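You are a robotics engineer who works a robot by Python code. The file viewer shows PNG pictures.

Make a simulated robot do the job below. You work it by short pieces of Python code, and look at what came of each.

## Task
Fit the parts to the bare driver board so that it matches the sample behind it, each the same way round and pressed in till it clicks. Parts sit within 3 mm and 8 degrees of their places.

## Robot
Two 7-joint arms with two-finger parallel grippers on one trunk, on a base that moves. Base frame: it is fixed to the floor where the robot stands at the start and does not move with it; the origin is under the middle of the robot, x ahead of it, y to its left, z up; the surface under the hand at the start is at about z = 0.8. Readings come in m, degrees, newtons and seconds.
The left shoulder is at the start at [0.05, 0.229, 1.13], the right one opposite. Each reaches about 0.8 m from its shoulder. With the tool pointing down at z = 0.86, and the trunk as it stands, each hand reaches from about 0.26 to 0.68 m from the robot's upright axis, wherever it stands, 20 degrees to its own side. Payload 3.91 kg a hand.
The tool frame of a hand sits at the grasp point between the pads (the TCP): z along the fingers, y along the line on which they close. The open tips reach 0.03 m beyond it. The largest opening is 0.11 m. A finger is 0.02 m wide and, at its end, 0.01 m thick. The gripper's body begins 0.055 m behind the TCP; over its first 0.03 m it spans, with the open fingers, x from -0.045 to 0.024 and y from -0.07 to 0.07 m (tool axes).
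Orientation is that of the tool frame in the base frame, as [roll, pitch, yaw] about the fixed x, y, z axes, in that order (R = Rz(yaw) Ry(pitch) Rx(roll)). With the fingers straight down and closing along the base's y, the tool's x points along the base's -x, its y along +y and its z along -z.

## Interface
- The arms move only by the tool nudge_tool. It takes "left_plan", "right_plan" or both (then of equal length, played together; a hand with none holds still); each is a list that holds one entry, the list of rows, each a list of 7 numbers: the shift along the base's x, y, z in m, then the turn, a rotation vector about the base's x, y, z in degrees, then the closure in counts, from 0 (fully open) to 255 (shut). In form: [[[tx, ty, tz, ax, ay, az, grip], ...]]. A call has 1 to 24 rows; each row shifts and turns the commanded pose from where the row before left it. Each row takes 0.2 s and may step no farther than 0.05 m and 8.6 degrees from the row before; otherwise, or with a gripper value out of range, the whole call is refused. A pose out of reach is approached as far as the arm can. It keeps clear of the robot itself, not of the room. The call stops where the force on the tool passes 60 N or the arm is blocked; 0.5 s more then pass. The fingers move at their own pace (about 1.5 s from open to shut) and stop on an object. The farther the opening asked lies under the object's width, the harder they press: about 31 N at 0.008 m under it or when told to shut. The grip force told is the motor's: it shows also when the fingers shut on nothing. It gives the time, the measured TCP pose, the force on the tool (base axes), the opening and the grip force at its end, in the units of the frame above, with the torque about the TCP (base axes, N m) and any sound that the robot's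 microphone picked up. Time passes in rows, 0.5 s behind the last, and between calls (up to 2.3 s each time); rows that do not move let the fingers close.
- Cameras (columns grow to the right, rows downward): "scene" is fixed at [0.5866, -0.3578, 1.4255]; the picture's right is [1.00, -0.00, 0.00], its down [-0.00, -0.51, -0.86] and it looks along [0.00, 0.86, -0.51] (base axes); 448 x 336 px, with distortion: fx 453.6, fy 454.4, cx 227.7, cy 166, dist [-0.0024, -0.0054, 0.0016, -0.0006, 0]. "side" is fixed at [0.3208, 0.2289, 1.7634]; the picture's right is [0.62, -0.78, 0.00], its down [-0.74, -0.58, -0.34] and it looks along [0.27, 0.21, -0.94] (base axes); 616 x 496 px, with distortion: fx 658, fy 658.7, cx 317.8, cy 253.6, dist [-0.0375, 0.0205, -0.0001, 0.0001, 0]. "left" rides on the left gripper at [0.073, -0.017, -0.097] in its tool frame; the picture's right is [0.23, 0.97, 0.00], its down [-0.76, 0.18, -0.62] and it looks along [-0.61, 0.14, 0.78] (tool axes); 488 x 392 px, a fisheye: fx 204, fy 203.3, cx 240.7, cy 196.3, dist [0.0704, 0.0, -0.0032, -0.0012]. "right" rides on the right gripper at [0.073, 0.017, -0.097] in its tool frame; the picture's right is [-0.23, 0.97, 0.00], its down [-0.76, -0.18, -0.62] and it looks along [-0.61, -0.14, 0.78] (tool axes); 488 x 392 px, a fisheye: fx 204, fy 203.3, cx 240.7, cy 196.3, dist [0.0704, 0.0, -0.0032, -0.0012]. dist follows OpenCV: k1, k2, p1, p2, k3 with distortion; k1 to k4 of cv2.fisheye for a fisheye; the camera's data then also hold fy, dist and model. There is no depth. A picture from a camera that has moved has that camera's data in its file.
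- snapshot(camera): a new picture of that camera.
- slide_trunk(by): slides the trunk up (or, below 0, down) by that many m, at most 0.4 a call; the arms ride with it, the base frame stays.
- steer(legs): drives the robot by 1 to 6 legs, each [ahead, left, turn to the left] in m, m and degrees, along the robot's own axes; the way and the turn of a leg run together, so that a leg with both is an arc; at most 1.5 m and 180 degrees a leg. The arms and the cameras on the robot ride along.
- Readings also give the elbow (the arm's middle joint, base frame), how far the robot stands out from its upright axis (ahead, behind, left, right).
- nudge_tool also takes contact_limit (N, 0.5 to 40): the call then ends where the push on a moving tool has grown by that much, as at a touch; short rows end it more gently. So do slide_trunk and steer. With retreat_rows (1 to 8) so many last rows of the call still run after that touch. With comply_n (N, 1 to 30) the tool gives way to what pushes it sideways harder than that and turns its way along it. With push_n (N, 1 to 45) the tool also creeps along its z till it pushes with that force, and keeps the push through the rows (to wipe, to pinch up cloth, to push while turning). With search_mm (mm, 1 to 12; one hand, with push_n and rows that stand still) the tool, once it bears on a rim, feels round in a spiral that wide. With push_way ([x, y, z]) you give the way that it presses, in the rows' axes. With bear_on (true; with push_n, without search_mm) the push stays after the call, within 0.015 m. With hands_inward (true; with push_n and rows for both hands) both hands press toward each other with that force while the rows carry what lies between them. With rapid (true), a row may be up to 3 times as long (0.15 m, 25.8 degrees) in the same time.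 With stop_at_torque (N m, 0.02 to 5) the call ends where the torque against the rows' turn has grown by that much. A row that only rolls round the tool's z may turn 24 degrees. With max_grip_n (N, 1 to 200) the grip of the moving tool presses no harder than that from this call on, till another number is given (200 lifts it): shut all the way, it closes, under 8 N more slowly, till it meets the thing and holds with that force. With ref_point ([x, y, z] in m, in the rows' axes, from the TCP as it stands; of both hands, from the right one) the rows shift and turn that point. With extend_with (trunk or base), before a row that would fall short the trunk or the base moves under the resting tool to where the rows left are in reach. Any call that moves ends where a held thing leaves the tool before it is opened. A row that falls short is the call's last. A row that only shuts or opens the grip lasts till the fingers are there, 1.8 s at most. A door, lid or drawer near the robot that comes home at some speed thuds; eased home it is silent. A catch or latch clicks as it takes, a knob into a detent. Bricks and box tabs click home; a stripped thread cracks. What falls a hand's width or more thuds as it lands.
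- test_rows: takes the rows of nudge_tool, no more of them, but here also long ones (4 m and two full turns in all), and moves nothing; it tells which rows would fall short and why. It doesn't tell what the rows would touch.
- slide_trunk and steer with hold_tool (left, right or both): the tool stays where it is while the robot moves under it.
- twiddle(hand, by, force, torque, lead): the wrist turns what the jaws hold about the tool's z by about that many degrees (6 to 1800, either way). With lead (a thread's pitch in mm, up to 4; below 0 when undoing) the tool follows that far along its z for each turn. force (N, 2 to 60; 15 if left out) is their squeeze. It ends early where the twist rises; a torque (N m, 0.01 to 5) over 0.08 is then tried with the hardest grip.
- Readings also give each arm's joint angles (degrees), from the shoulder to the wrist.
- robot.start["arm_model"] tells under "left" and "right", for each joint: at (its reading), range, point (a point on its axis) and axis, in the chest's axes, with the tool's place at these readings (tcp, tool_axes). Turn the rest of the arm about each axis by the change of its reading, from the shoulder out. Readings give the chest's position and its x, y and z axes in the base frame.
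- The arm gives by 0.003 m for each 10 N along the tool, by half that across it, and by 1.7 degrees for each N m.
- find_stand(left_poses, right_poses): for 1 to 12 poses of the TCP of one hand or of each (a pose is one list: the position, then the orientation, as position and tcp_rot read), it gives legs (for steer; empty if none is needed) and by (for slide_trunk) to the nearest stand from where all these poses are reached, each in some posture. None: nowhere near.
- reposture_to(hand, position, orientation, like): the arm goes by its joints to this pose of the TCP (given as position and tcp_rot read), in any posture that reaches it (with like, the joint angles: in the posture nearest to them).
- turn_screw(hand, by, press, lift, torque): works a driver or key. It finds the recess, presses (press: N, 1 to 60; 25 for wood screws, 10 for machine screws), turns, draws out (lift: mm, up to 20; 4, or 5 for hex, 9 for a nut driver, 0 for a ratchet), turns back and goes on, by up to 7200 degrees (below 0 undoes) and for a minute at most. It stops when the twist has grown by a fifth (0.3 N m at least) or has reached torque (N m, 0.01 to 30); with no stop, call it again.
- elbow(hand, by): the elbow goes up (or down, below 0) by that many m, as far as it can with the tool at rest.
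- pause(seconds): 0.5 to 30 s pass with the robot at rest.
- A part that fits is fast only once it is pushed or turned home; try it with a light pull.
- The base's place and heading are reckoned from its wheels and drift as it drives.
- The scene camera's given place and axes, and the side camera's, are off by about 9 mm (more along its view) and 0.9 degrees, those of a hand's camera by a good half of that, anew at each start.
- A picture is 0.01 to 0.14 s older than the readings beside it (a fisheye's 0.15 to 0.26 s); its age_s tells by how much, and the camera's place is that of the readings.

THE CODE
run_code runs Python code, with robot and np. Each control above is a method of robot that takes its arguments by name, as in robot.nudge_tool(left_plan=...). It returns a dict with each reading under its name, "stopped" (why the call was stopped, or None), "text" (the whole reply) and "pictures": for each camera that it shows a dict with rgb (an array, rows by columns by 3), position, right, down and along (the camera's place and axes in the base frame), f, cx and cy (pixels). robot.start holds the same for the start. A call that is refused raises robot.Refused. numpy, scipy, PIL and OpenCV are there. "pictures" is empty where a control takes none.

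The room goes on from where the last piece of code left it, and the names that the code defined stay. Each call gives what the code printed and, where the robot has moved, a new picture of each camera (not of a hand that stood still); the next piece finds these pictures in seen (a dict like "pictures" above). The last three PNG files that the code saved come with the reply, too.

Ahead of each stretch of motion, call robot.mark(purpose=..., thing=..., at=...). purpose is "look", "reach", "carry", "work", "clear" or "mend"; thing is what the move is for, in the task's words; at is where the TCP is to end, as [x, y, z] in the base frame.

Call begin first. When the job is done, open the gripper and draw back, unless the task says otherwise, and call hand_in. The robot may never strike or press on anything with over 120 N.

Request:
begin()

```text
The code runs in /workdir/runs/start0.
time_s: 0.0
left_position: [0.3152, 0.4167, 1.0676]
left_tcp_rot: [-179.9, 0.1, -179.9]
left_contact_force: [0.3, -0.2, 0.9]
left_wrist_torque: [-0.01, 0.03, 0.04]
left_opening: 0.1101
left_grip_force: 0.0
left_joint angles: [20.5, 105.8, -5.0, 117.9, 110.7, -96.8, 25.6]
left_elbow: [0.041, 0.5267, 1.215]
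right_position: [0.464, 0.0049, 1.0753]
right_tcp_rot: [-180.0, 0.0, -179.9]
right_contact_force: [-0.3, -0.2, -0.5]
right_wrist_torque: [-0.02, 0.01, -0.01]
right_opening: 0.11
right_grip_force: 0.0
right_joint angles: [99.8, 10.0, -78.3, 79.6, -82.6, 104.8, -108.5]
right_elbow: [0.3512, -0.2659, 1.1848]
trunk travel left (down, up): [-0.35, 0.153]
robot x, y, heading: [-0.0002, -0.0009, -0.0]
stands out: [0.509, 0.295, 0.596, 0.328]
chest position: [-0.0003, 0.0005, 1.1286]
chest axes: [[1.0, 0.0, 0.0], [0.0, 1.0, 0.0], [0.0, 0.0, 1.0]]
at 0 s; pictures: scene, right, left, side
```

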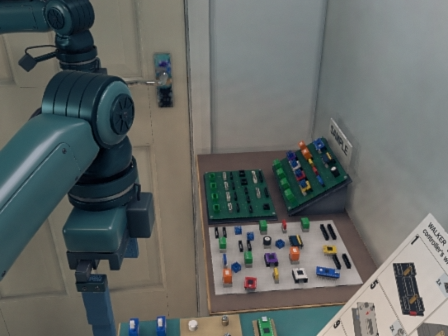

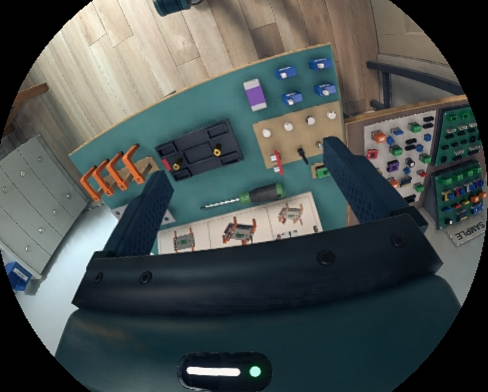

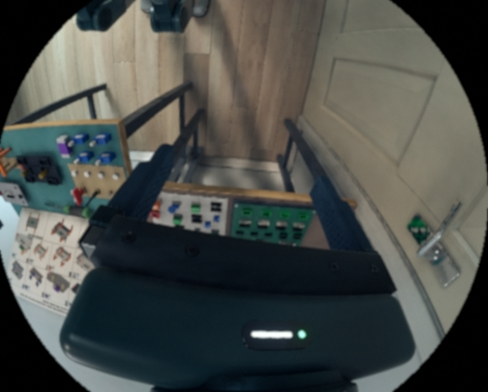

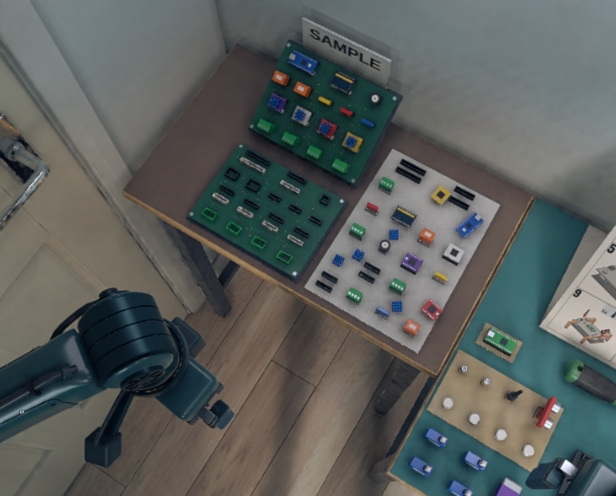

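```python
import cv2, os
from PIL import Image
print(robot.start.keys())
P=robot.start['pictures']
for k,v in P.items():
    print(k,{a:(b if a!='rgb' else b.shape) for a,b in v.items()})
def crop(img,x0,y0,x1,y1,s,name):
    c=img[y0:y1,x0:x1]
    c=cv2.resize(c,None,fx=s,fy=s,interpolation=cv2.INTER_CUBIC)
    Image.fromarray(c).save(name)
crop(P['side']['rgb'],180,10,420,290,4,'a.png')
crop(P['side']['rgb'],290,130,520,370,4,'b.png')
crop(P['scene']['rgb'],190,120,370,320,5,'c.png')
print(robot.start['arm_model'])
print(os.getcwd())
```

```text
dict_keys(['stopped', 'text', 'time_s', 'left_position', 'left_tcp_rot', 'left_contact_force', 'left_wrist_torque', 'left_opening', 'left_grip_force', 'left_joint angles', 'left_elbow', 'right_position', 'right_tcp_rot', 'right_contact_force', 'right_wrist_torque', 'right_opening', 'right_grip_force', 'right_joint angles', 'right_elbow', 'trunk travel left (down, up)', 'robot x, y, heading', 'stands out', 'chest position', 'chest axes', 'pictures', 'arm_model'])
scene {'position': array([ 0.5866, -0.3578,  1.4255]), 'right': array([ 1.    , -0.0029,  0.    ]), 'down': array([-0.0015, -0.5129, -0.8584]), 'along': array([ 0.0025,  0.8584, -0.5129]), 'f': 453.6, 'cx': 227.7, 'cy': 166.0, 'fy': 454.4, 'dist': array([-0.0024, -0.0054,  0.0016, -0.0006,  0.    ]), 'model': 'radial', 'age_s': 0.025, 'rgb': (336, 448, 3)}
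right {'position': array([0.3915, 0.0205, 1.1732]), 'right': array([ 2.278e-01,  9.738e-01, -1.000e-04]), 'down': array([ 0.7616, -0.1781,  0.6231]), 'along': array([ 0.6067, -0.142 , -0.7821]), 'f': 204.0, 'cx': 240.7, 'cy': 196.3, 'fy': 203.3, 'dist': array([ 0.0704,  0.    , -0.0032, -0.0012]), 'model': 'fisheye', 'age_s': 0.198, 'rgb': (392, 488, 3)}
left {'position': array([0.2431, 0.3994, 1.165 ]), 'right': array([-0.2269,  0.9739, -0.0016]), 'down': array([0.7619, 0.1785, 0.6226]), 'along': array([ 0.6067,  0.14  , -0.7825]), 'f': 204.0, 'cx': 240.7, 'cy': 196.3, 'fy': 203.3, 'dist': array([ 0.0704,  0.    , -0.0032, -0.0012]), 'model': 'fisheye', 'age_s': 0.199, 'rgb': (392, 488, 3)}
side {'position': array([0.3208, 0.2289, 1.7634]), 'right': array([ 0.6218, -0.7832,  0.    ]), 'down': array([-0.7367, -0.5848, -0.3395]), 'along': array([ 0.2659,  0.2111, -0.9406]), 'f': 658.0, 'cx': 317.8, 'cy': 253.6, 'fy': 658.7, 'dist': array([-0.0375,  0.0205, -0.0001,  0.0001,  0.    ]), 'model': 'radial', 'age_s': 0.024, 'rgb': (496, 616, 3)}
{'left': {'at': [20.45, 105.81, -5.05, 117.86, 110.7, -96.79, 25.56], 'range': [[-66.0, 170.0], [-23.0, 147.0], [-147.0, 147.0], [2.0, 144.0], [-164.0, 164.0], [-115.0, 115.0], [-172.0, 172.0]], 'point': [[0.05, 0.1646, 0.0], [0.05, 0.229, 0.0], [0.0411, 0.3185, 0.0237], [0.0397, 0.5277, 0.0845], [0.1331, 0.5039, 0.1029], [0.3158, 0.4165, 0.127], [0.3158, 0.4165, 0.072]], 'axis': [[0.0, -1.0, 0.0], [0.937, 0.0, 0.3494], [0.0952, -0.9622, -0.2553], [0.2525, 0.2714, -0.9288], [-0.8958, 0.4284, -0.1183], [-0.4314, -0.9022, -0.0003], [-0.0002, -0.0002, 1.0]], 'slides': [False, False, False, False, False, False, False], 'tcp': [0.3158, 0.4165, -0.063], 'tool_axes': [[-1.0, -0.0001, -0.0002], [-0.0001, 1.0, 0.0002], [0.0002, 0.0002, -1.0]]},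 'right': {'at': [99.83, 9.99, -78.3, 79.55, -82.64, 104.81, -108.49], 'range': [[-66.0, 170.0], [-23.0, 147.0], [-147.0, 147.0], [2.0, 144.0], [-164.0, 164.0], [-115.0, 115.0], [-172.0, 172.0]], 'point': [[0.05, -0.1646, 0.0], [0.05, -0.229, 0.0], [0.1402, -0.2451, 0.0156], [0.3535, -0.2635, 0.0567], [0.4015, -0.1824, 0.0837], [0.464, 0.0046, 0.1359], [0.464, 0.0046, 0.0809]], 'axis': [[0.0, -1.0, 0.0], [0.1708, 0.0, -0.9853], [0.9704, -0.1735, 0.1682], [-0.2019, -0.1998, 0.9588], [0.3066, 0.9169, 0.2556], [-0.9484, 0.3171, 0.0], [0.0, 0.0, -1.0]], 'slides': [False, False, False, False, False, False, False], 'tcp': [0.464, 0.0046, -0.0541], 'tool_axes': [[-1.0, 0.0, 0.0], [0.0, 1.0, 0.0], [0.0, 0.0, -1.0]]}}
/workdir/runs/start0
at 0 s; pictures: a.png, b.png, c.png
```

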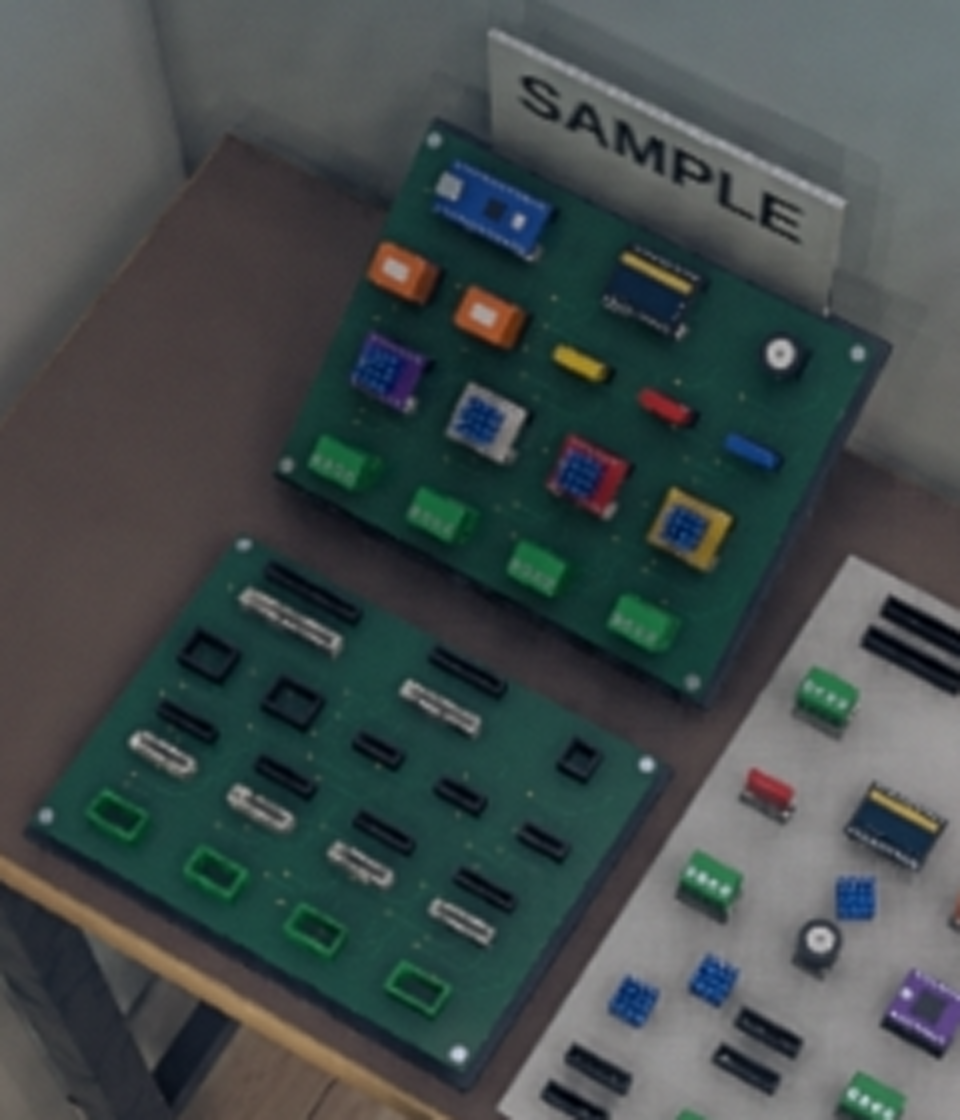

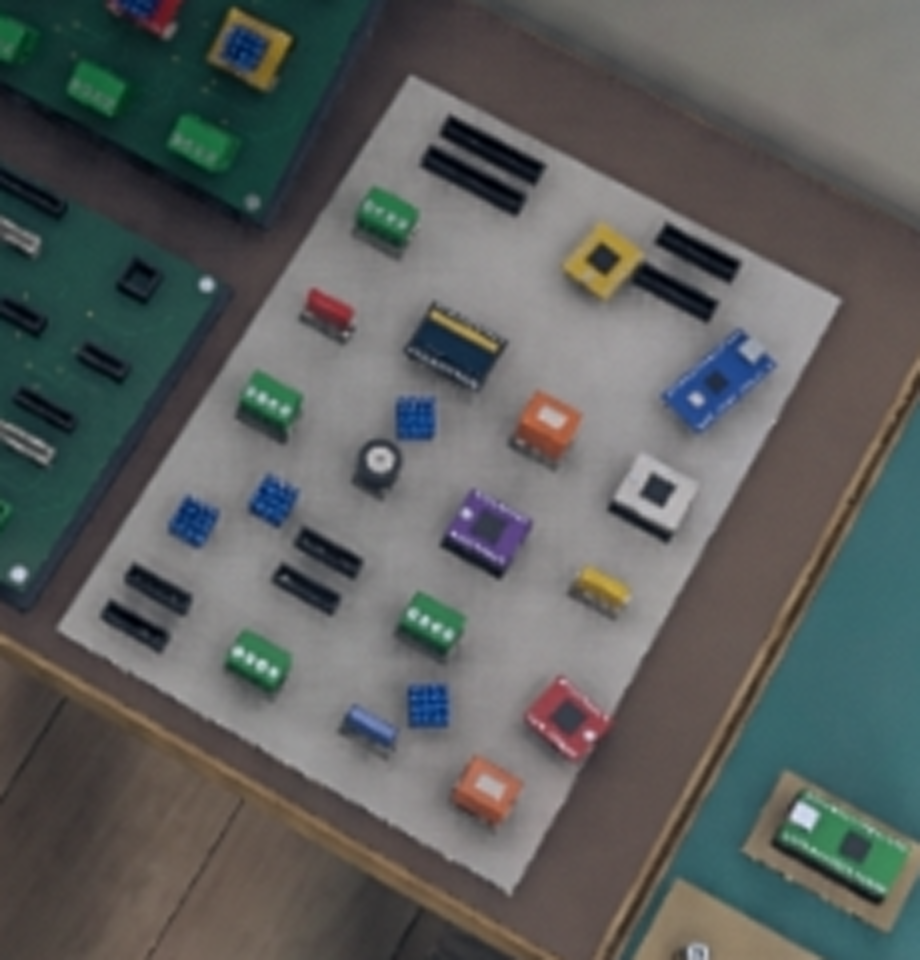

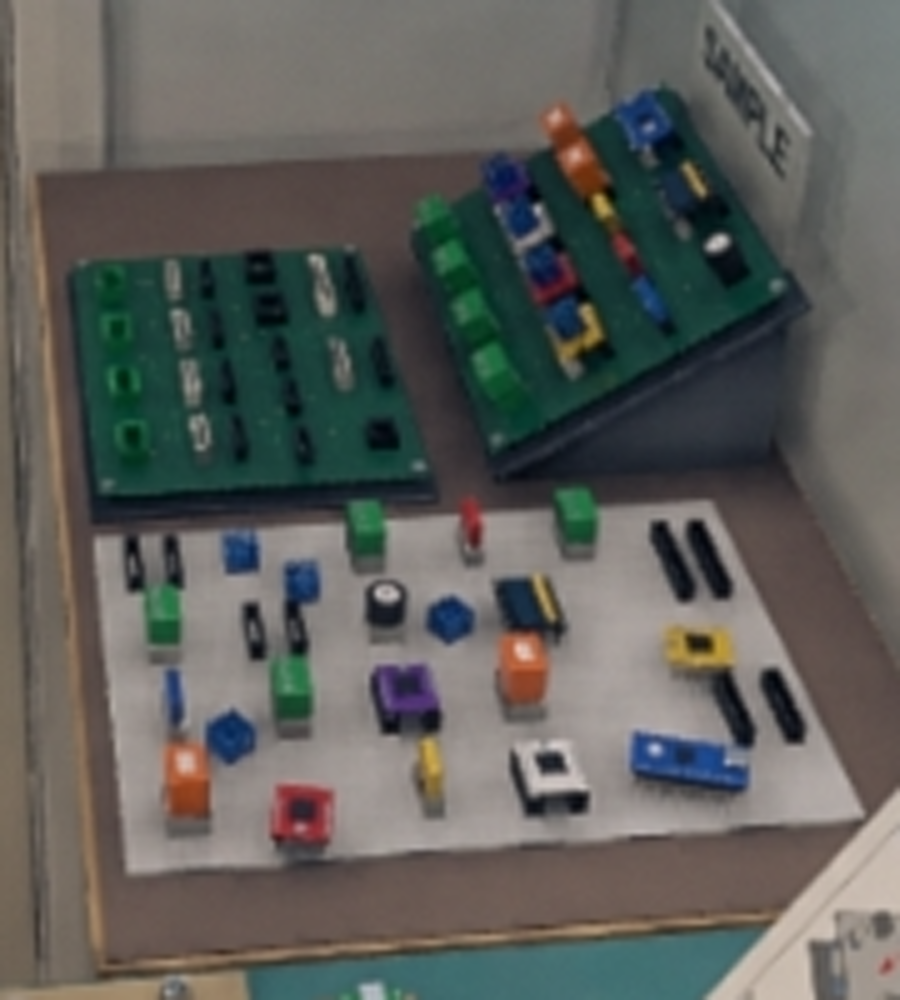

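```python
from scipy.spatial.transform import Rotation as Rot
def camR(c): return np.array([c['right'],c['down'],c['along']])  # world->cam
def Kof(c): return np.array([[c['f'],0,c['cx']],[0,c['fy'],c['cy']],[0,0,1.]])
def rays(c,uv):
    uv=np.array(uv,float).reshape(-1,1,2)
    if c['model']=='fisheye':
        x=(uv[:,0,0]-c['cx'])/c['f']; y=(uv[:,0,1]-c['cy'])/c['fy']
        td=np.hypot(x,y); t=td.copy(); k=c['dist']
        for i in range(20):
            t2=t*t
            f=t*(1+k[0]*t2+k[1]*t2**2+k[2]*t2**3+k[3]*t2**4)-td
            df=1+3*k[0]*t2+5*k[1]*t2**2+7*k[2]*t2**3+9*k[3]*t2**4
            t=t-f/df
        s=np.sin(t)/np.maximum(td,1e-9)
        d=np.c_[x*s,y*s,np.cos(t)]
    else:
        n=cv2.undistortPoints(uv,Kof(c),np.array(c['dist'],float))[:,0]
        d=np.c_[n,np.ones(len(n))]; d/=np.linalg.norm(d,axis=1)[:,None]
    return d@camR(c)
def proj(c,X):
    X=np.array(X,float).reshape(-1,3)
    p=(X-c['position'])@camR(c).T
    if c['model']=='fisheye':
        r=np.hypot(p[:,0],p[:,1]); t=np.arctan2(r,p[:,2]); k=c['dist']; t2=t*t
        td=t*(1+k[0]*t2+k[1]*t2**2+k[2]*t2**3+k[3]*t2**4)
        s=td/np.maximum(r,1e-12)
        return np.c_[c['f']*p[:,0]*s+c['cx'],c['fy']*p[:,1]*s+c['cy']]
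    x=p[:,0]/p[:,2]; y=p[:,1]/p[:,2]; k=c['dist']; r2=x*x+y*y
    g=1+k[0]*r2+k[1]*r2**2+k[4]*r2**3
    xd=x*g+2*k[2]*x*y+k[3]*(r2+2*x*x); yd=y*g+k[2]*(r2+2*y*y)+2*k[3]*x*y
    return np.c_[c['f']*xd+c['cx'],c['fy']*yd+c['cy']]
def onz(c,uv,z):
    d=rays(c,uv); t=(z-c['position'][2])/d[:,2]
    return c['position']+d*t[:,None]
def tri(obs):
    A=np.zeros((3,3)); b=np.zeros(3); L=[]
    for c,uv in obs:
        d=rays(c,uv)[0]; M=np.eye(3)-np.outer(d,d); A+=M; b+=M@c['position']; L.append((M,c['position']))
    X=np.linalg.solve(A,b)
    return X,[round(float(np.linalg.norm(M@(X-p))),4) for M,p in L]
def avgsnap(cam,n=12):
    ims=[]
    for i in range(n):
        r=robot.snapshot(camera=cam); c=r['pictures'][cam]; ims.append(c['rgb'].astype(np.float32))
    c=dict(c); c['avg']=np.mean(ims,0); c['rgb']=np.clip(c['avg']+.5,0,255).astype(np.uint8)
    return c,ims,r
S0,ims,r=avgsnap('side',8)
print(r['text'], np.std(ims,0).mean())
C0,ims,r=avgsnap('scene',8)
print(r['text'], np.std(ims,0).mean())
def A(u,v): return (180+(u+.5)/4-.5,10+(v+.5)/4-.5)
def B(u,v): return (290+(u+.5)/4-.5,130+(v+.5)/4-.5)
def Cc(u,v): return (190+(u+.5)/5-.5,120+(v+.5)/5-.5)
for n,a,c in [('bNL',A(45,816),Cc(82,265)),('bFL',A(243,544),Cc(351,251)),('bFR',A(646,765),Cc(418,465)),('bNR',A(458,1054),Cc(107,485)),
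  ('mat1',B(58,629),Cc(94,535)),('mat2',B(411,73),Cc(712,500)),('mat3',B(842,299),Cc(864,817)),('mat4',B(512,893),Cc(127,872)),
  ('sNR',A(692,682),Cc(497,439)),('sFR',A(858,353),Cc(777,286)),('buz',B(380,461),Cc(385,594))]:
    print(n,tri([(S0,a),(C0,c)]))
crop(S0['rgb'],180,10,420,290,4,'a.png')
crop(S0['rgb'],290,130,520,370,4,'b.png')
crop(C0['rgb'],190,120,370,320,5,'c.png')
```

```text
taken 0.6908076
taken 0.69943357
bNL (array([0.52659909, 0.64678957, 0.80257238]), [0.0068, 0.0068])
bFL (array([0.66894158, 0.66608916, 0.79903597]), [0.0061, 0.0061])
bFR (array([0.68880979, 0.47125664, 0.80518867]), [0.0038, 0.0038])
bNR (array([0.54776779, 0.45312885, 0.80802797]), [0.0042, 0.0042])
mat1 (array([0.54243044, 0.42939145, 0.79866626]), [0.0043, 0.0043])
mat2 (array([0.82455332, 0.46733901, 0.78845776]), [0.0029, 0.0029])
mat3 (array([0.84476371, 0.2683571 , 0.79245431]), [0.0001, 0.0001])
mat4 (array([0.5639349 , 0.23286199, 0.80094281]), [0.0013, 0.0013])
sNR (array([0.7247004 , 0.47626881, 0.81599515]), [0.0037, 0.0037])
sFR (array([0.84677866, 0.49294198, 0.88726925]), [0.0031, 0.0031])
buz (array([0.66682249, 0.37055942, 0.81492524]), [0.0026, 0.0026])
at 0 s; pictures: a.png, b.png, c.png
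```

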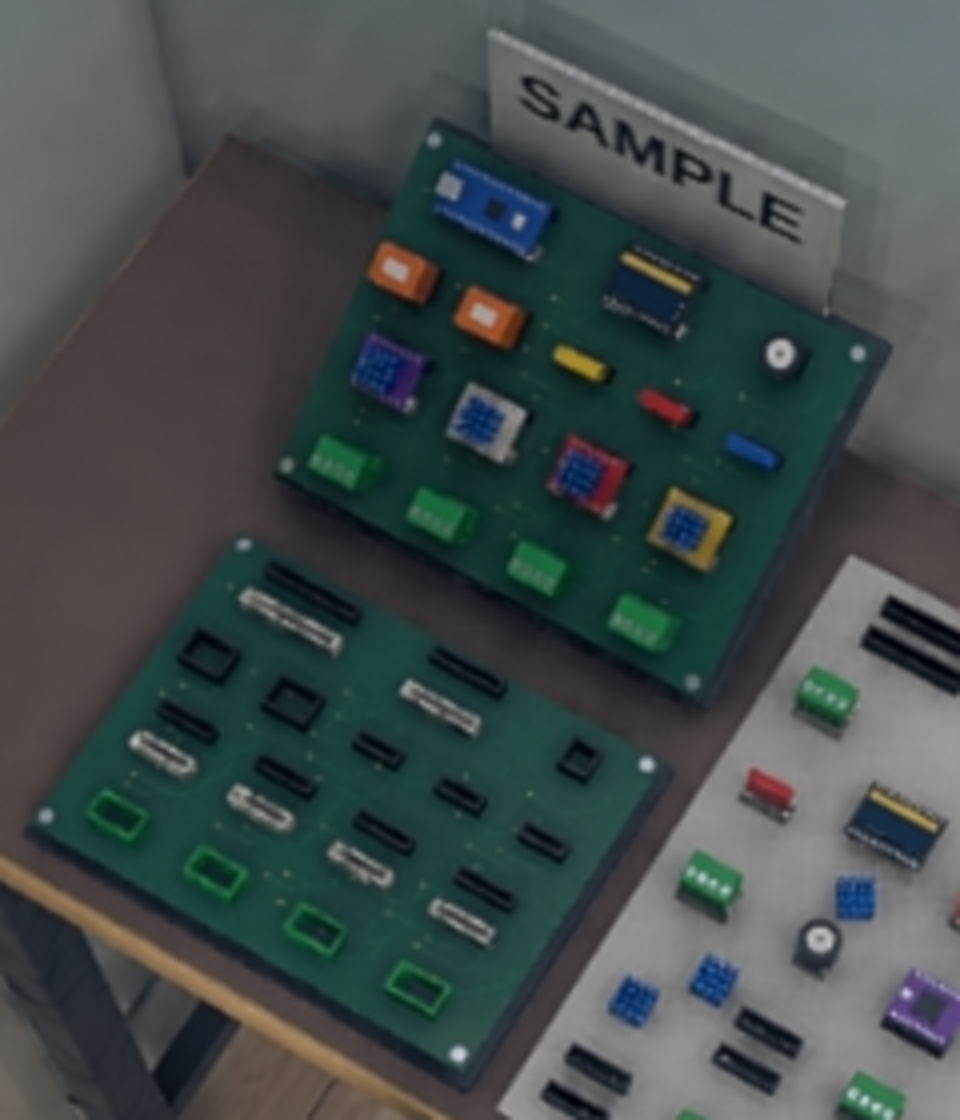

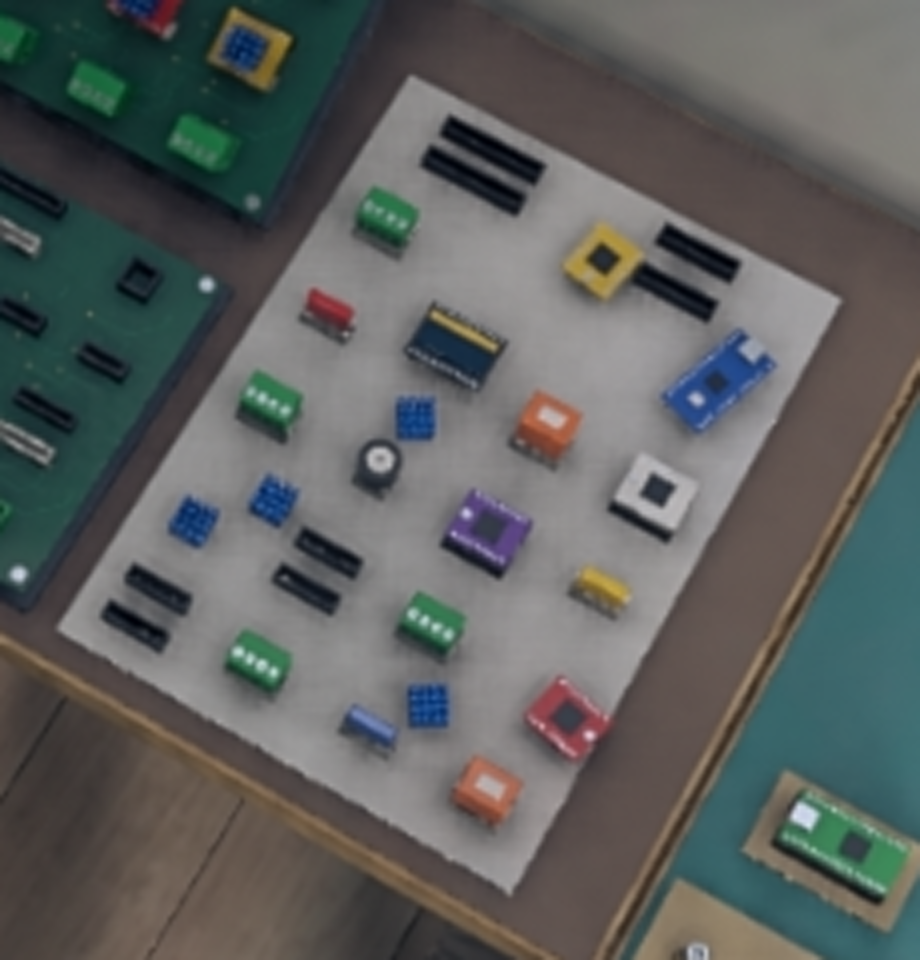

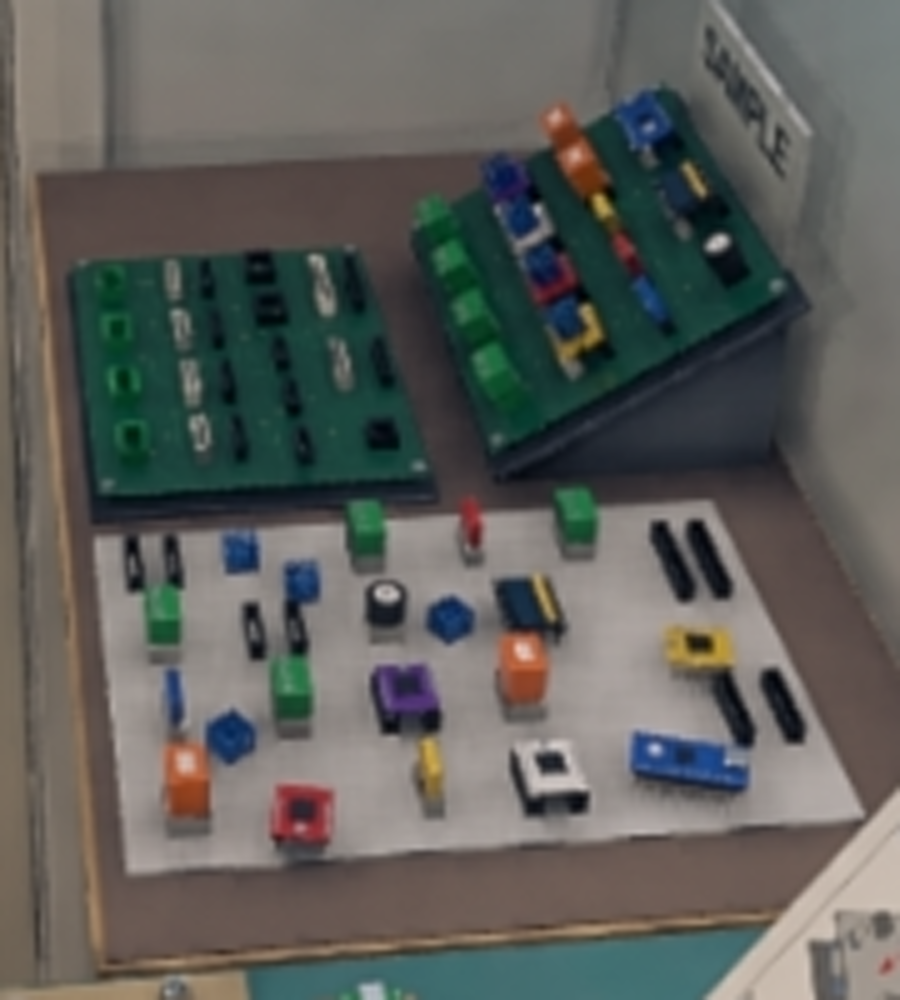

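```python
L0,_,_=avgsnap('left',8); R0,_,_=avgsnap('right',8)
def save(img,name,s=1,gam=1.0):
    im=np.clip(img,0,255).astype(np.float32)
    if gam!=1: im=255*(im/255)**gam
    im=cv2.resize(im,None,fx=s,fy=s,interpolation=cv2.INTER_CUBIC)
    Image.fromarray(np.clip(im,0,255).astype(np.uint8)).save(name)
save(L0['avg'],'a.png',2.5,.7); save(R0['avg'],'b.png',2.5,.7); save(S0['avg'],'c.png',2,.7)
```

```text
at 0 s; pictures: a.png, b.png, c.png
```

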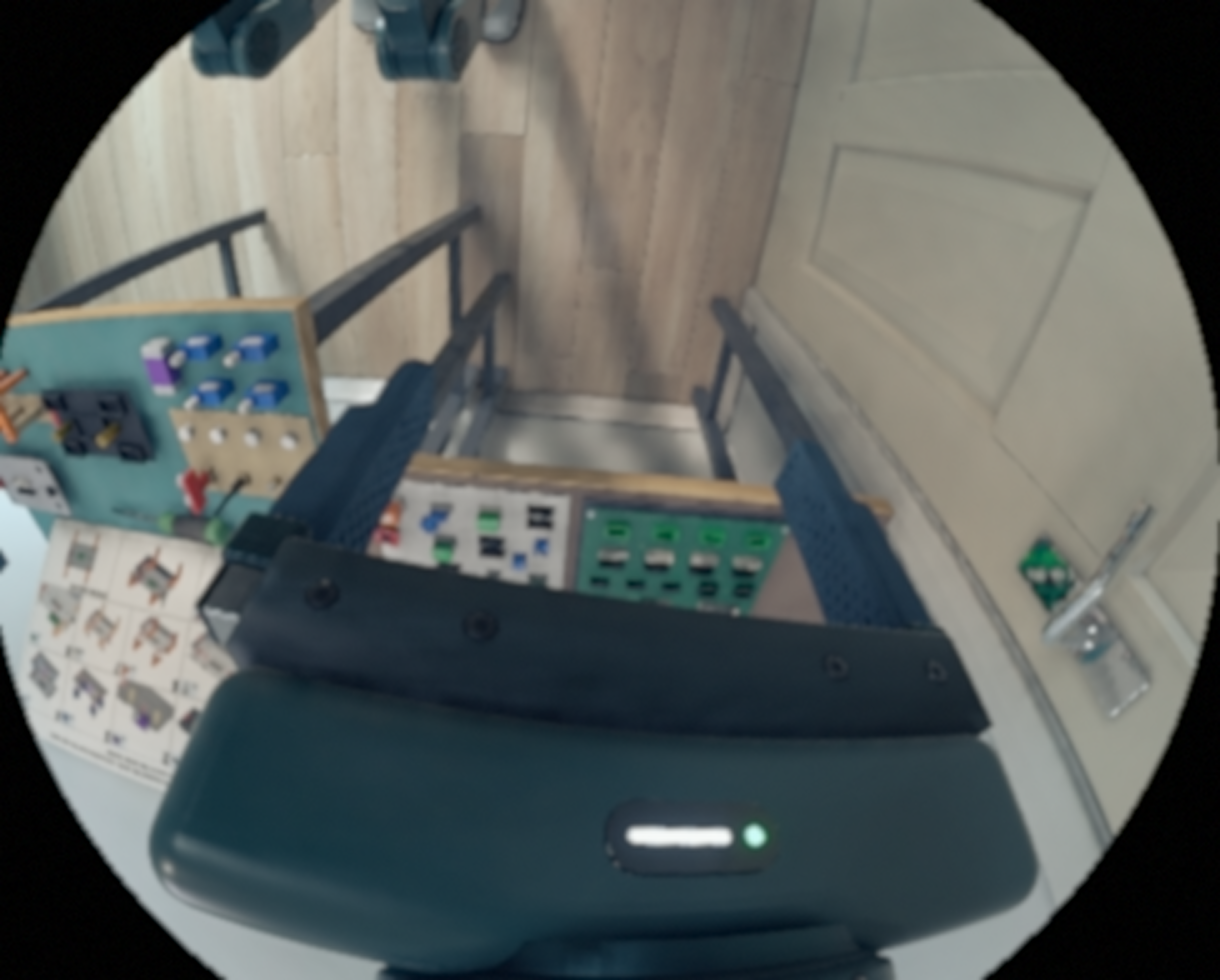

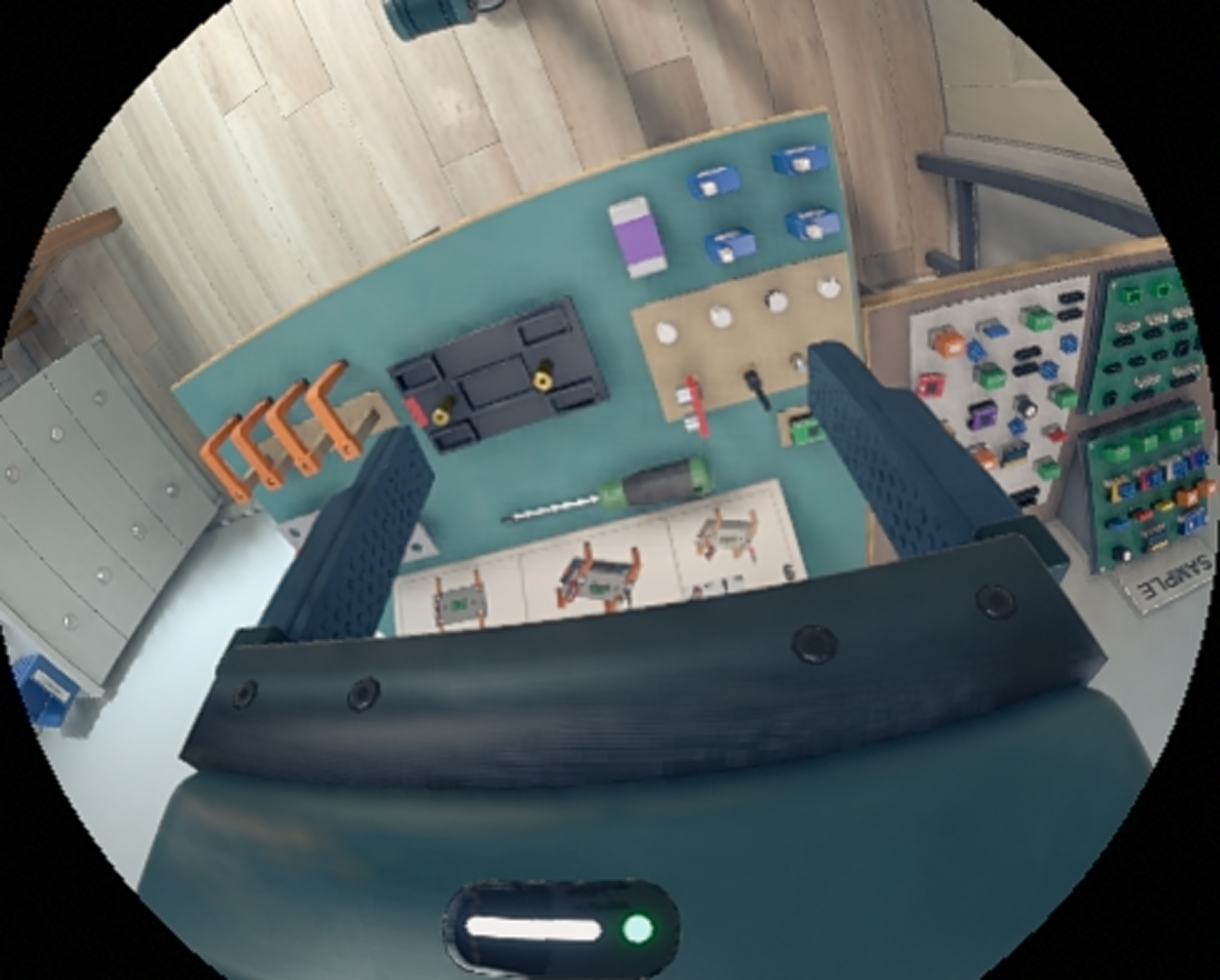

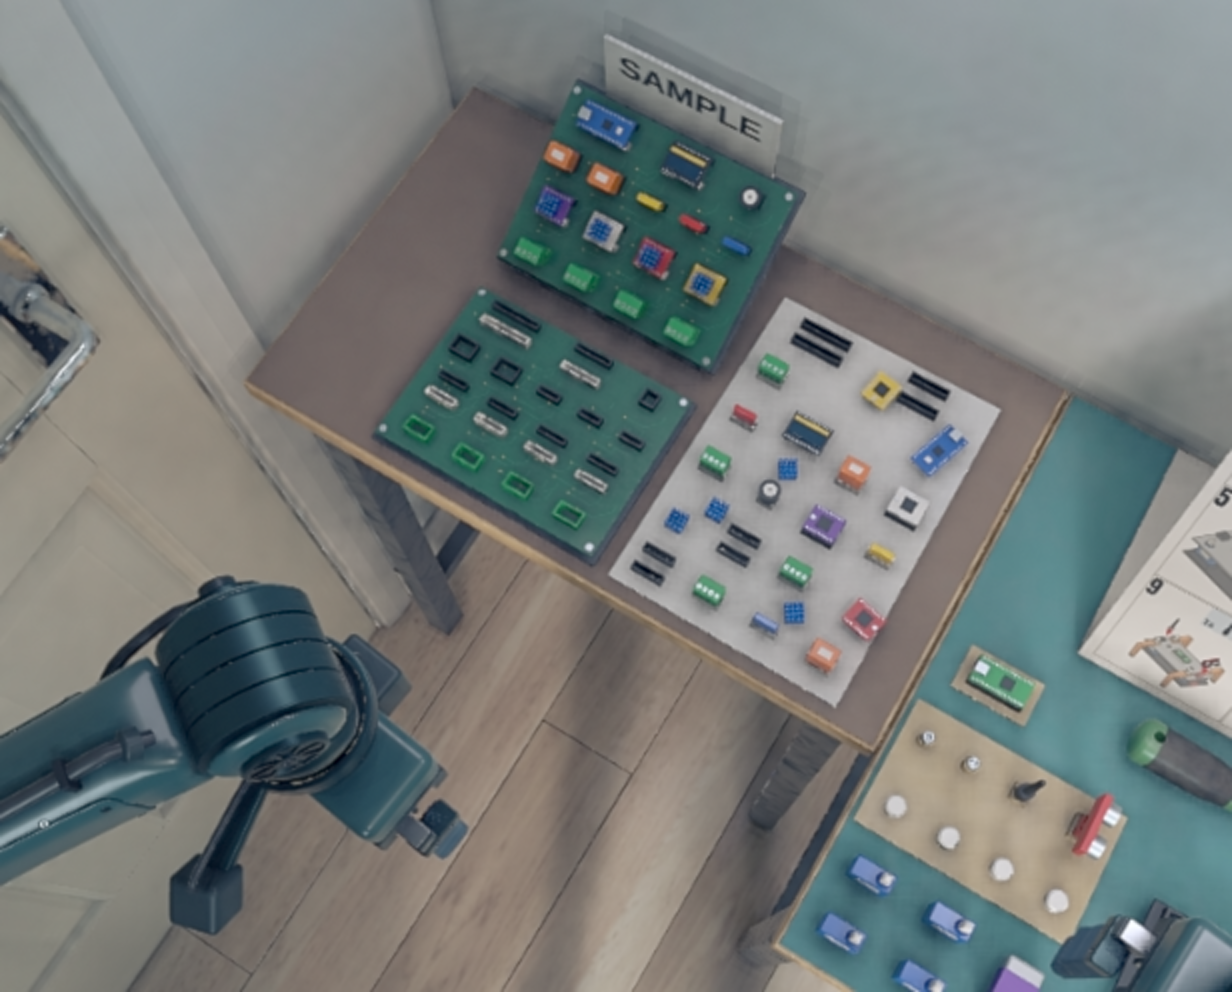

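```python
np.set_printoptions(precision=4,suppress=True,linewidth=160)
def U(u,v,s): return ((u+.5)/s-.5,(v+.5)/s-.5)
for n,p in [('teal leg L',(478,208)),('teal leg R',(265,215)),('brown leg R',(506,277)),('brown leg L',(718,300)),('door bot1',(750,285)),('door bot2',(780,170)),('door bot3',(812,10)),('wheel',(500,42)),('wheel2',(365,30)),('backwall',(600,400))]:
    print(n,onz(L0,U(*p,2.5),0))
for n,p in [('teal leg L',(750,955)),('brown leg R',(765,828)),('brown leg L',(450,632)),('door1',(385,625)),('door2',(130,985))]:
    print('S',n,onz(S0,U(*p,2),0))
for n,p in [('brown NL',(247,383)),('brown FL',(476,88)),('brown FR',(1068,394)),('brown NR',(870,750)),('teal NL',(778,945))]:
    print('S',n,onz(S0,U(*p,2),0.795))
for n,p in [('teal NL',(827,108)),('teal NR',(172,387))]:
    print('R',n,onz(R0,U(*p,2.5),0.795))
print('handle',tri([(S0,U(92,345,2)),(L0,U(1052,632,2.5))]))
print('handle end',onz(L0,U(1148,510,2.5),1.03))
print('shin L',onz(L0,U(420,78,2.5),0.6),onz(L0,U(420,78,2.5),0.3))
# reach
def pose(x,y,z,yaw=180): return [x,y,z,180,0,yaw]
pts=[(0.81,0.30),(0.80,0.37),(0.66,0.64),(0.54,0.63),(0.57,0.25),(0.56,0.47)]
for h in ['left_poses','right_poses']:
    r=robot.find_stand(**{h:[pose(x,y,0.84,186) for x,y in pts]})
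    print(h,r['text'])
```

```text
teal leg L [[0.4393 0.1656 0.    ]]
teal leg R [[ 0.5108 -0.361   0.    ]]
brown leg R [[0.5851 0.2509 0.    ]]
brown leg L [[0.5258 0.7405 0.    ]]
door bot1 [[0.4697 0.8017 0.    ]]
door bot2 [[0.2004 0.7775 0.    ]]
door bot3 [[-0.1517  0.7356  0.    ]]
wheel [[0.0846 0.1528 0.    ]]
wheel2 [[ 0.0834 -0.1361  0.    ]]
backwall [[0.8538 0.5331 0.    ]]
S teal leg L [[0.4355 0.1347 0.    ]]
S brown leg R [[0.5748 0.2145 0.    ]]
S brown leg L [[0.5171 0.7125 0.    ]]
S door1 [[0.4685 0.7895 0.    ]]
S door2 [[-0.0847  0.7278  0.    ]]
S brown NL [[0.4822 0.7609 0.795 ]]
S brown FL [[0.8162 0.8037 0.795 ]]
S brown FR [[0.889  0.2328 0.795 ]]
S brown NR [[0.5533 0.1939 0.795 ]]
S teal NL [[0.4013 0.1658 0.795 ]]
R teal NL [[0.3938 0.1768 0.795 ]]
R teal NR [[ 0.4588 -0.4326  0.795 ]]
handle (array([0.4008, 0.7319, 1.0236]), [0.0016, 0.0016])
handle end [[0.2954 0.7006 1.03  ]]
shin L [[0.2117 0.2058 0.6   ]] [[0.195  0.1031 0.3   ]]
left_poses legs: [[0.075, 0.225, 0.0], [0.0, 0.0, -60.0]]
by: -0.1
right_poses legs: [[0.3, 0.45, 0.0]]
by: 0.0
at 0 s; pictures: scene, side
```

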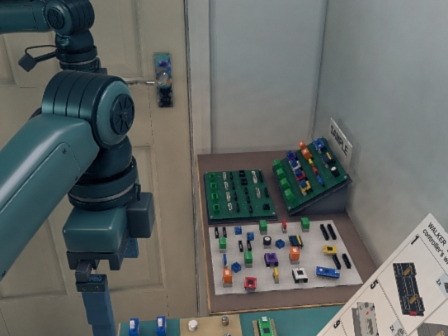

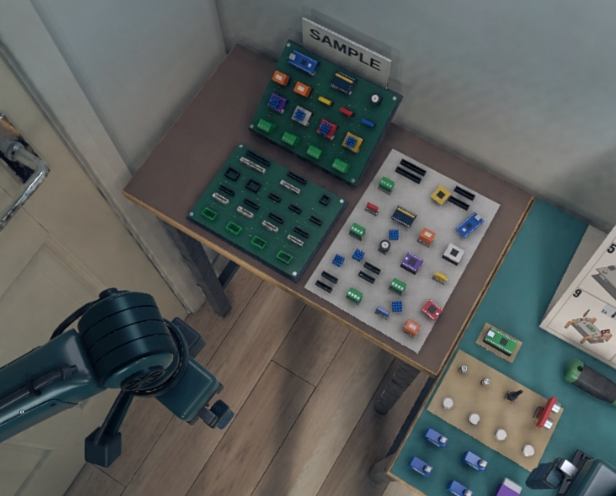

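```python
def rect(c,O,ex,ey,xr,yr,res,img=None,gam=0.8):
    # picture up = +ex, picture left = +ey
    xs=np.arange(xr[1],xr[0],-res); ys=np.arange(yr[1],yr[0],-res)
    Y,X=np.meshgrid(ys,xs)
    W=np.array(O)+X[...,None]*np.array(ex)+Y[...,None]*np.array(ey)
    uv=proj(c,W.reshape(-1,3)).reshape(X.shape+(2,)).astype(np.float32)
    im=(c.get('avg',c['rgb']) if img is None else img).astype(np.float32)
    o=cv2.remap(im,uv[...,0],uv[...,1],cv2.INTER_CUBIC)
    return np.clip(255*(np.clip(o,0,255)/255)**gam,0,255).astype(np.uint8)
def grid(o,xr,yr,res,step=0.01,lab=2):
    o=o.copy()
    for i in range(int(np.ceil(xr[0]/step)),int(np.floor(xr[1]/step))+1):
        v=int(round((xr[1]-i*step)/res)); cv2.line(o,(0,v),(10,v),(255,255,0),1)
        if i%lab==0: cv2.putText(o,'%d'%round(i*step*1000),(12,v+4),0,0.4,(255,255,0),1)
    for i in range(int(np.ceil(yr[0]/step)),int(np.floor(yr[1]/step))+1):
        u=int(round((yr[1]-i*step)/res)); cv2.line(o,(u,0),(u,10),(255,255,0),1)
        if i%lab==0: cv2.putText(o,'%d'%round(i*step*1000),(u-12,22),0,0.4,(255,255,0),1)
    return o
bc=onz(S0,[A(45,816),A(243,544),A(646,765),A(458,1054)],0.803); print(bc)
th=np.arctan2(*(bc[1]-bc[0]+bc[2]-bc[3])[[1,0]]); print(np.degrees(th), np.linalg.norm(bc[1]-bc[0]),np.linalg.norm(bc[2]-bc[3]),np.linalg.norm(bc[3]-bc[0]),np.linalg.norm(bc[2]-bc[1]))
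ex=np.array([np.cos(th),np.sin(th),0]); ey=np.array([-np.sin(th),np.cos(th),0]); O=bc.mean(0); print(O)
xr=(-0.09,0.09); yr=(-0.12,0.12)
Image.fromarray(grid(rect(S0,O+[0,0,0.005],ex,ey,xr,yr,0.0002),xr,yr,0.0002)).save('a.png')
xr2=(-0.09,0.23); yr2=(-0.34,-0.11)
Image.fromarray(grid(rect(S0,O+[0,0,0.005],ex,ey,xr2,yr2,0.00025),xr2,yr2,0.00025)).save('b.png')
# sample plane from its 4 screws
uvs=np.array([A(286,465),A(434,139),A(858,353),A(692,682)])
hx=(np.linalg.norm(bc[1]-bc[0])+np.linalg.norm(bc[2]-bc[3]))/4; hy=(np.linalg.norm(bc[3]-bc[0])+np.linalg.norm(bc[2]-bc[1]))/4
from scipy.optimize import least_squares
def sf(p):
    e1=ex*np.cos(p[3])+np.array([0,0,1])*np.sin(p[3])
    W=[p[:3]+a*hx*e1+b*hy*ey for a,b in [(-1,1),(1,1),(1,-1),(-1,-1)]]
    return (proj(S0,W)-uvs).ravel()
s=least_squares(sf,[0.78,0.58,0.85,0.5]); print(s.x,np.degrees(s.x[3]),s.fun)
e1=ex*np.cos(s.x[3])+np.array([0,0,1])*np.sin(s.x[3]); n1=np.cross(e1,ey)
Image.fromarray(grid(rect(S0,s.x[:3]+0.012*n1,e1,ey,xr,yr,0.0002),xr,yr,0.0002)).save('c.png')
```

```text
[[0.5197 0.6443 0.803 ]
 [0.6611 0.6624 0.803 ]
 [0.6856 0.4709 0.803 ]
 [0.5448 0.4531 0.803 ]]
7.233241091429818 0.14255351374484476 0.1419355527311577 0.19285559032958 0.1930567242909861
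[0.6028 0.5577 0.803 ]
[0.7673 0.5783 0.8554 0.5652] 32.38519807276338 [ 0.1048 -0.3748 -0.0555 -0.0623  0.0297  0.2692 -0.0777  0.1463]
at 0 s; pictures: a.png, b.png, c.png
```

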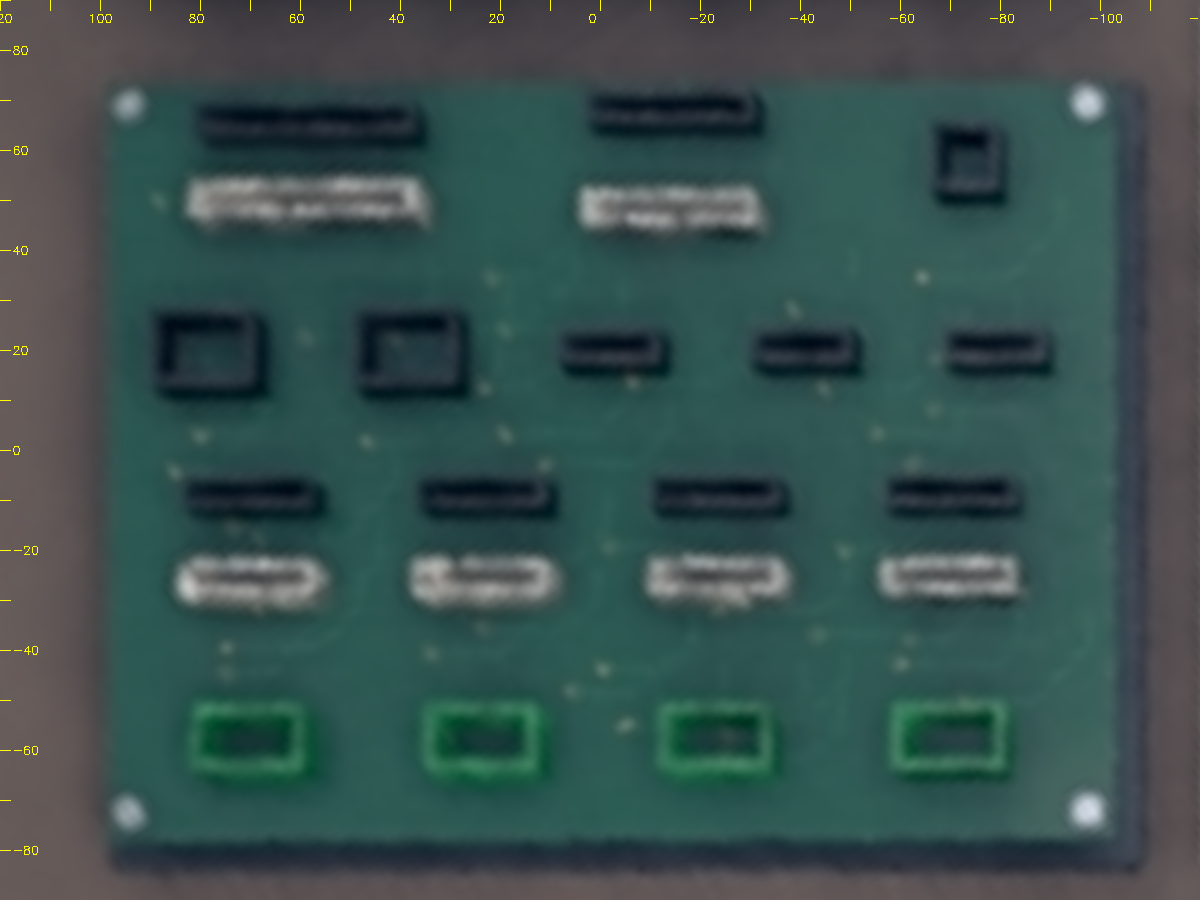

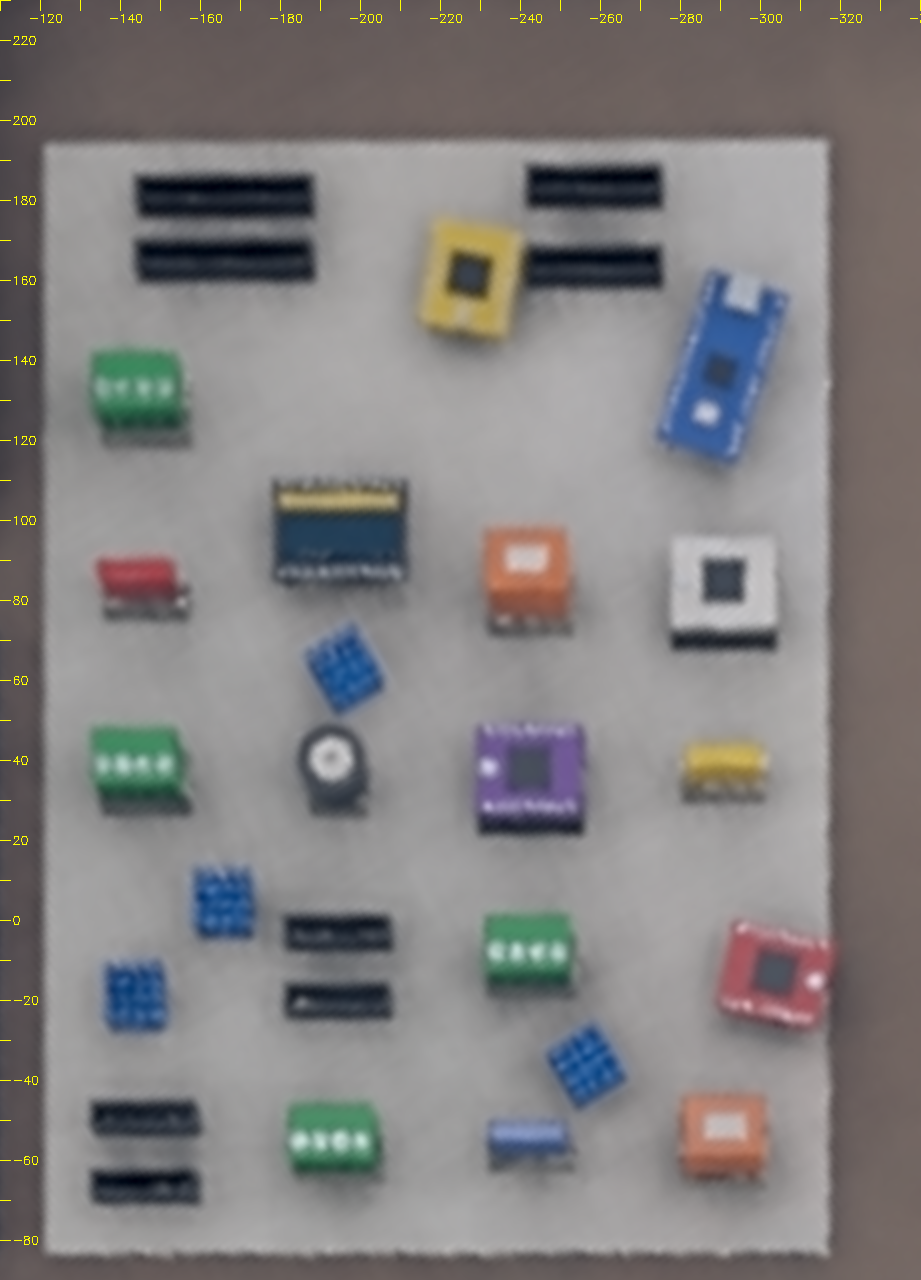

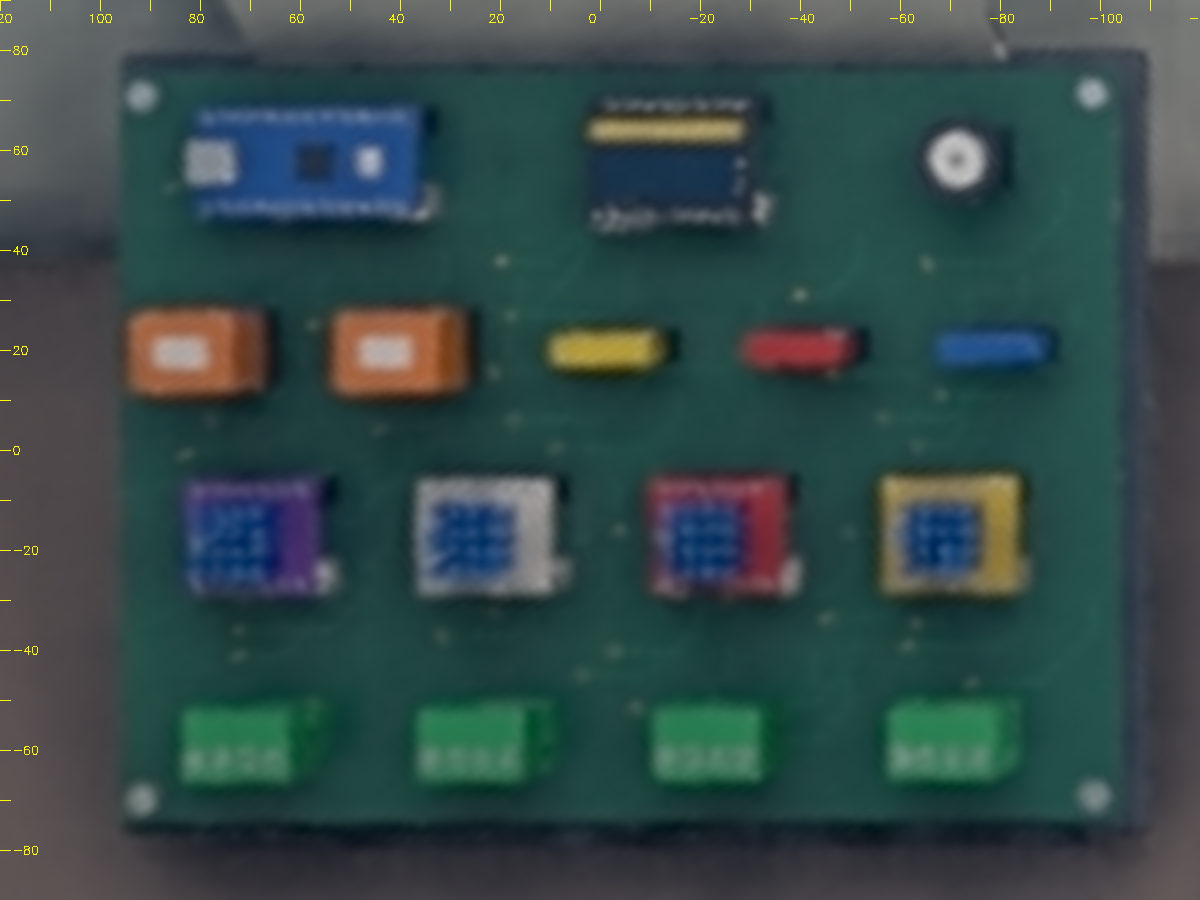

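```python
import time
t=time.time(); L0,ims,_=avgsnap('left',48); print(time.time()-t, np.std(ims,0)[150:250,150:300].mean())
def wiener(img,sig,nsr):
    p=16; im=cv2.copyMakeBorder(img.astype(np.float32),p,p,p,p,cv2.BORDER_REFLECT)
    fy=np.fft.fftfreq(im.shape[0])[:,None]; fx=np.fft.fftfreq(im.shape[1])[None]
    H=np.exp(-2*np.pi**2*sig**2*(fx**2+fy**2)); G=H/(H*H+nsr)*(1+nsr)
    o=np.stack([np.real(np.fft.ifft2(np.fft.fft2(im[...,i])*G)) for i in range(3)],-1)
    return o[p:-p,p:-p]
t=[L0['avg'][170:260,140:340]]+[wiener(L0['avg'],s,1e-3)[170:260,140:340] for s in (1.0,1.3)]
save(np.vstack(t),'a.png',5,.8)
save(R0['avg'][90:250,340:488],'b.png',6,.8)
S0,_,_=avgsnap('side',32)
xr2=(0.01,0.18); yr2=(-0.32,-0.2)
Image.fromarray(grid(rect(S0,O+[0,0,0.005],ex,ey,xr2,yr2,0.00015,img=wiener(S0['avg'],0.6,3e-3),gam=1.3),xr2,yr2,0.00015)).save('c.png')
```

```text
16.0116069316864 3.8680677
at 0 s; pictures: a.png, b.png, c.png
```

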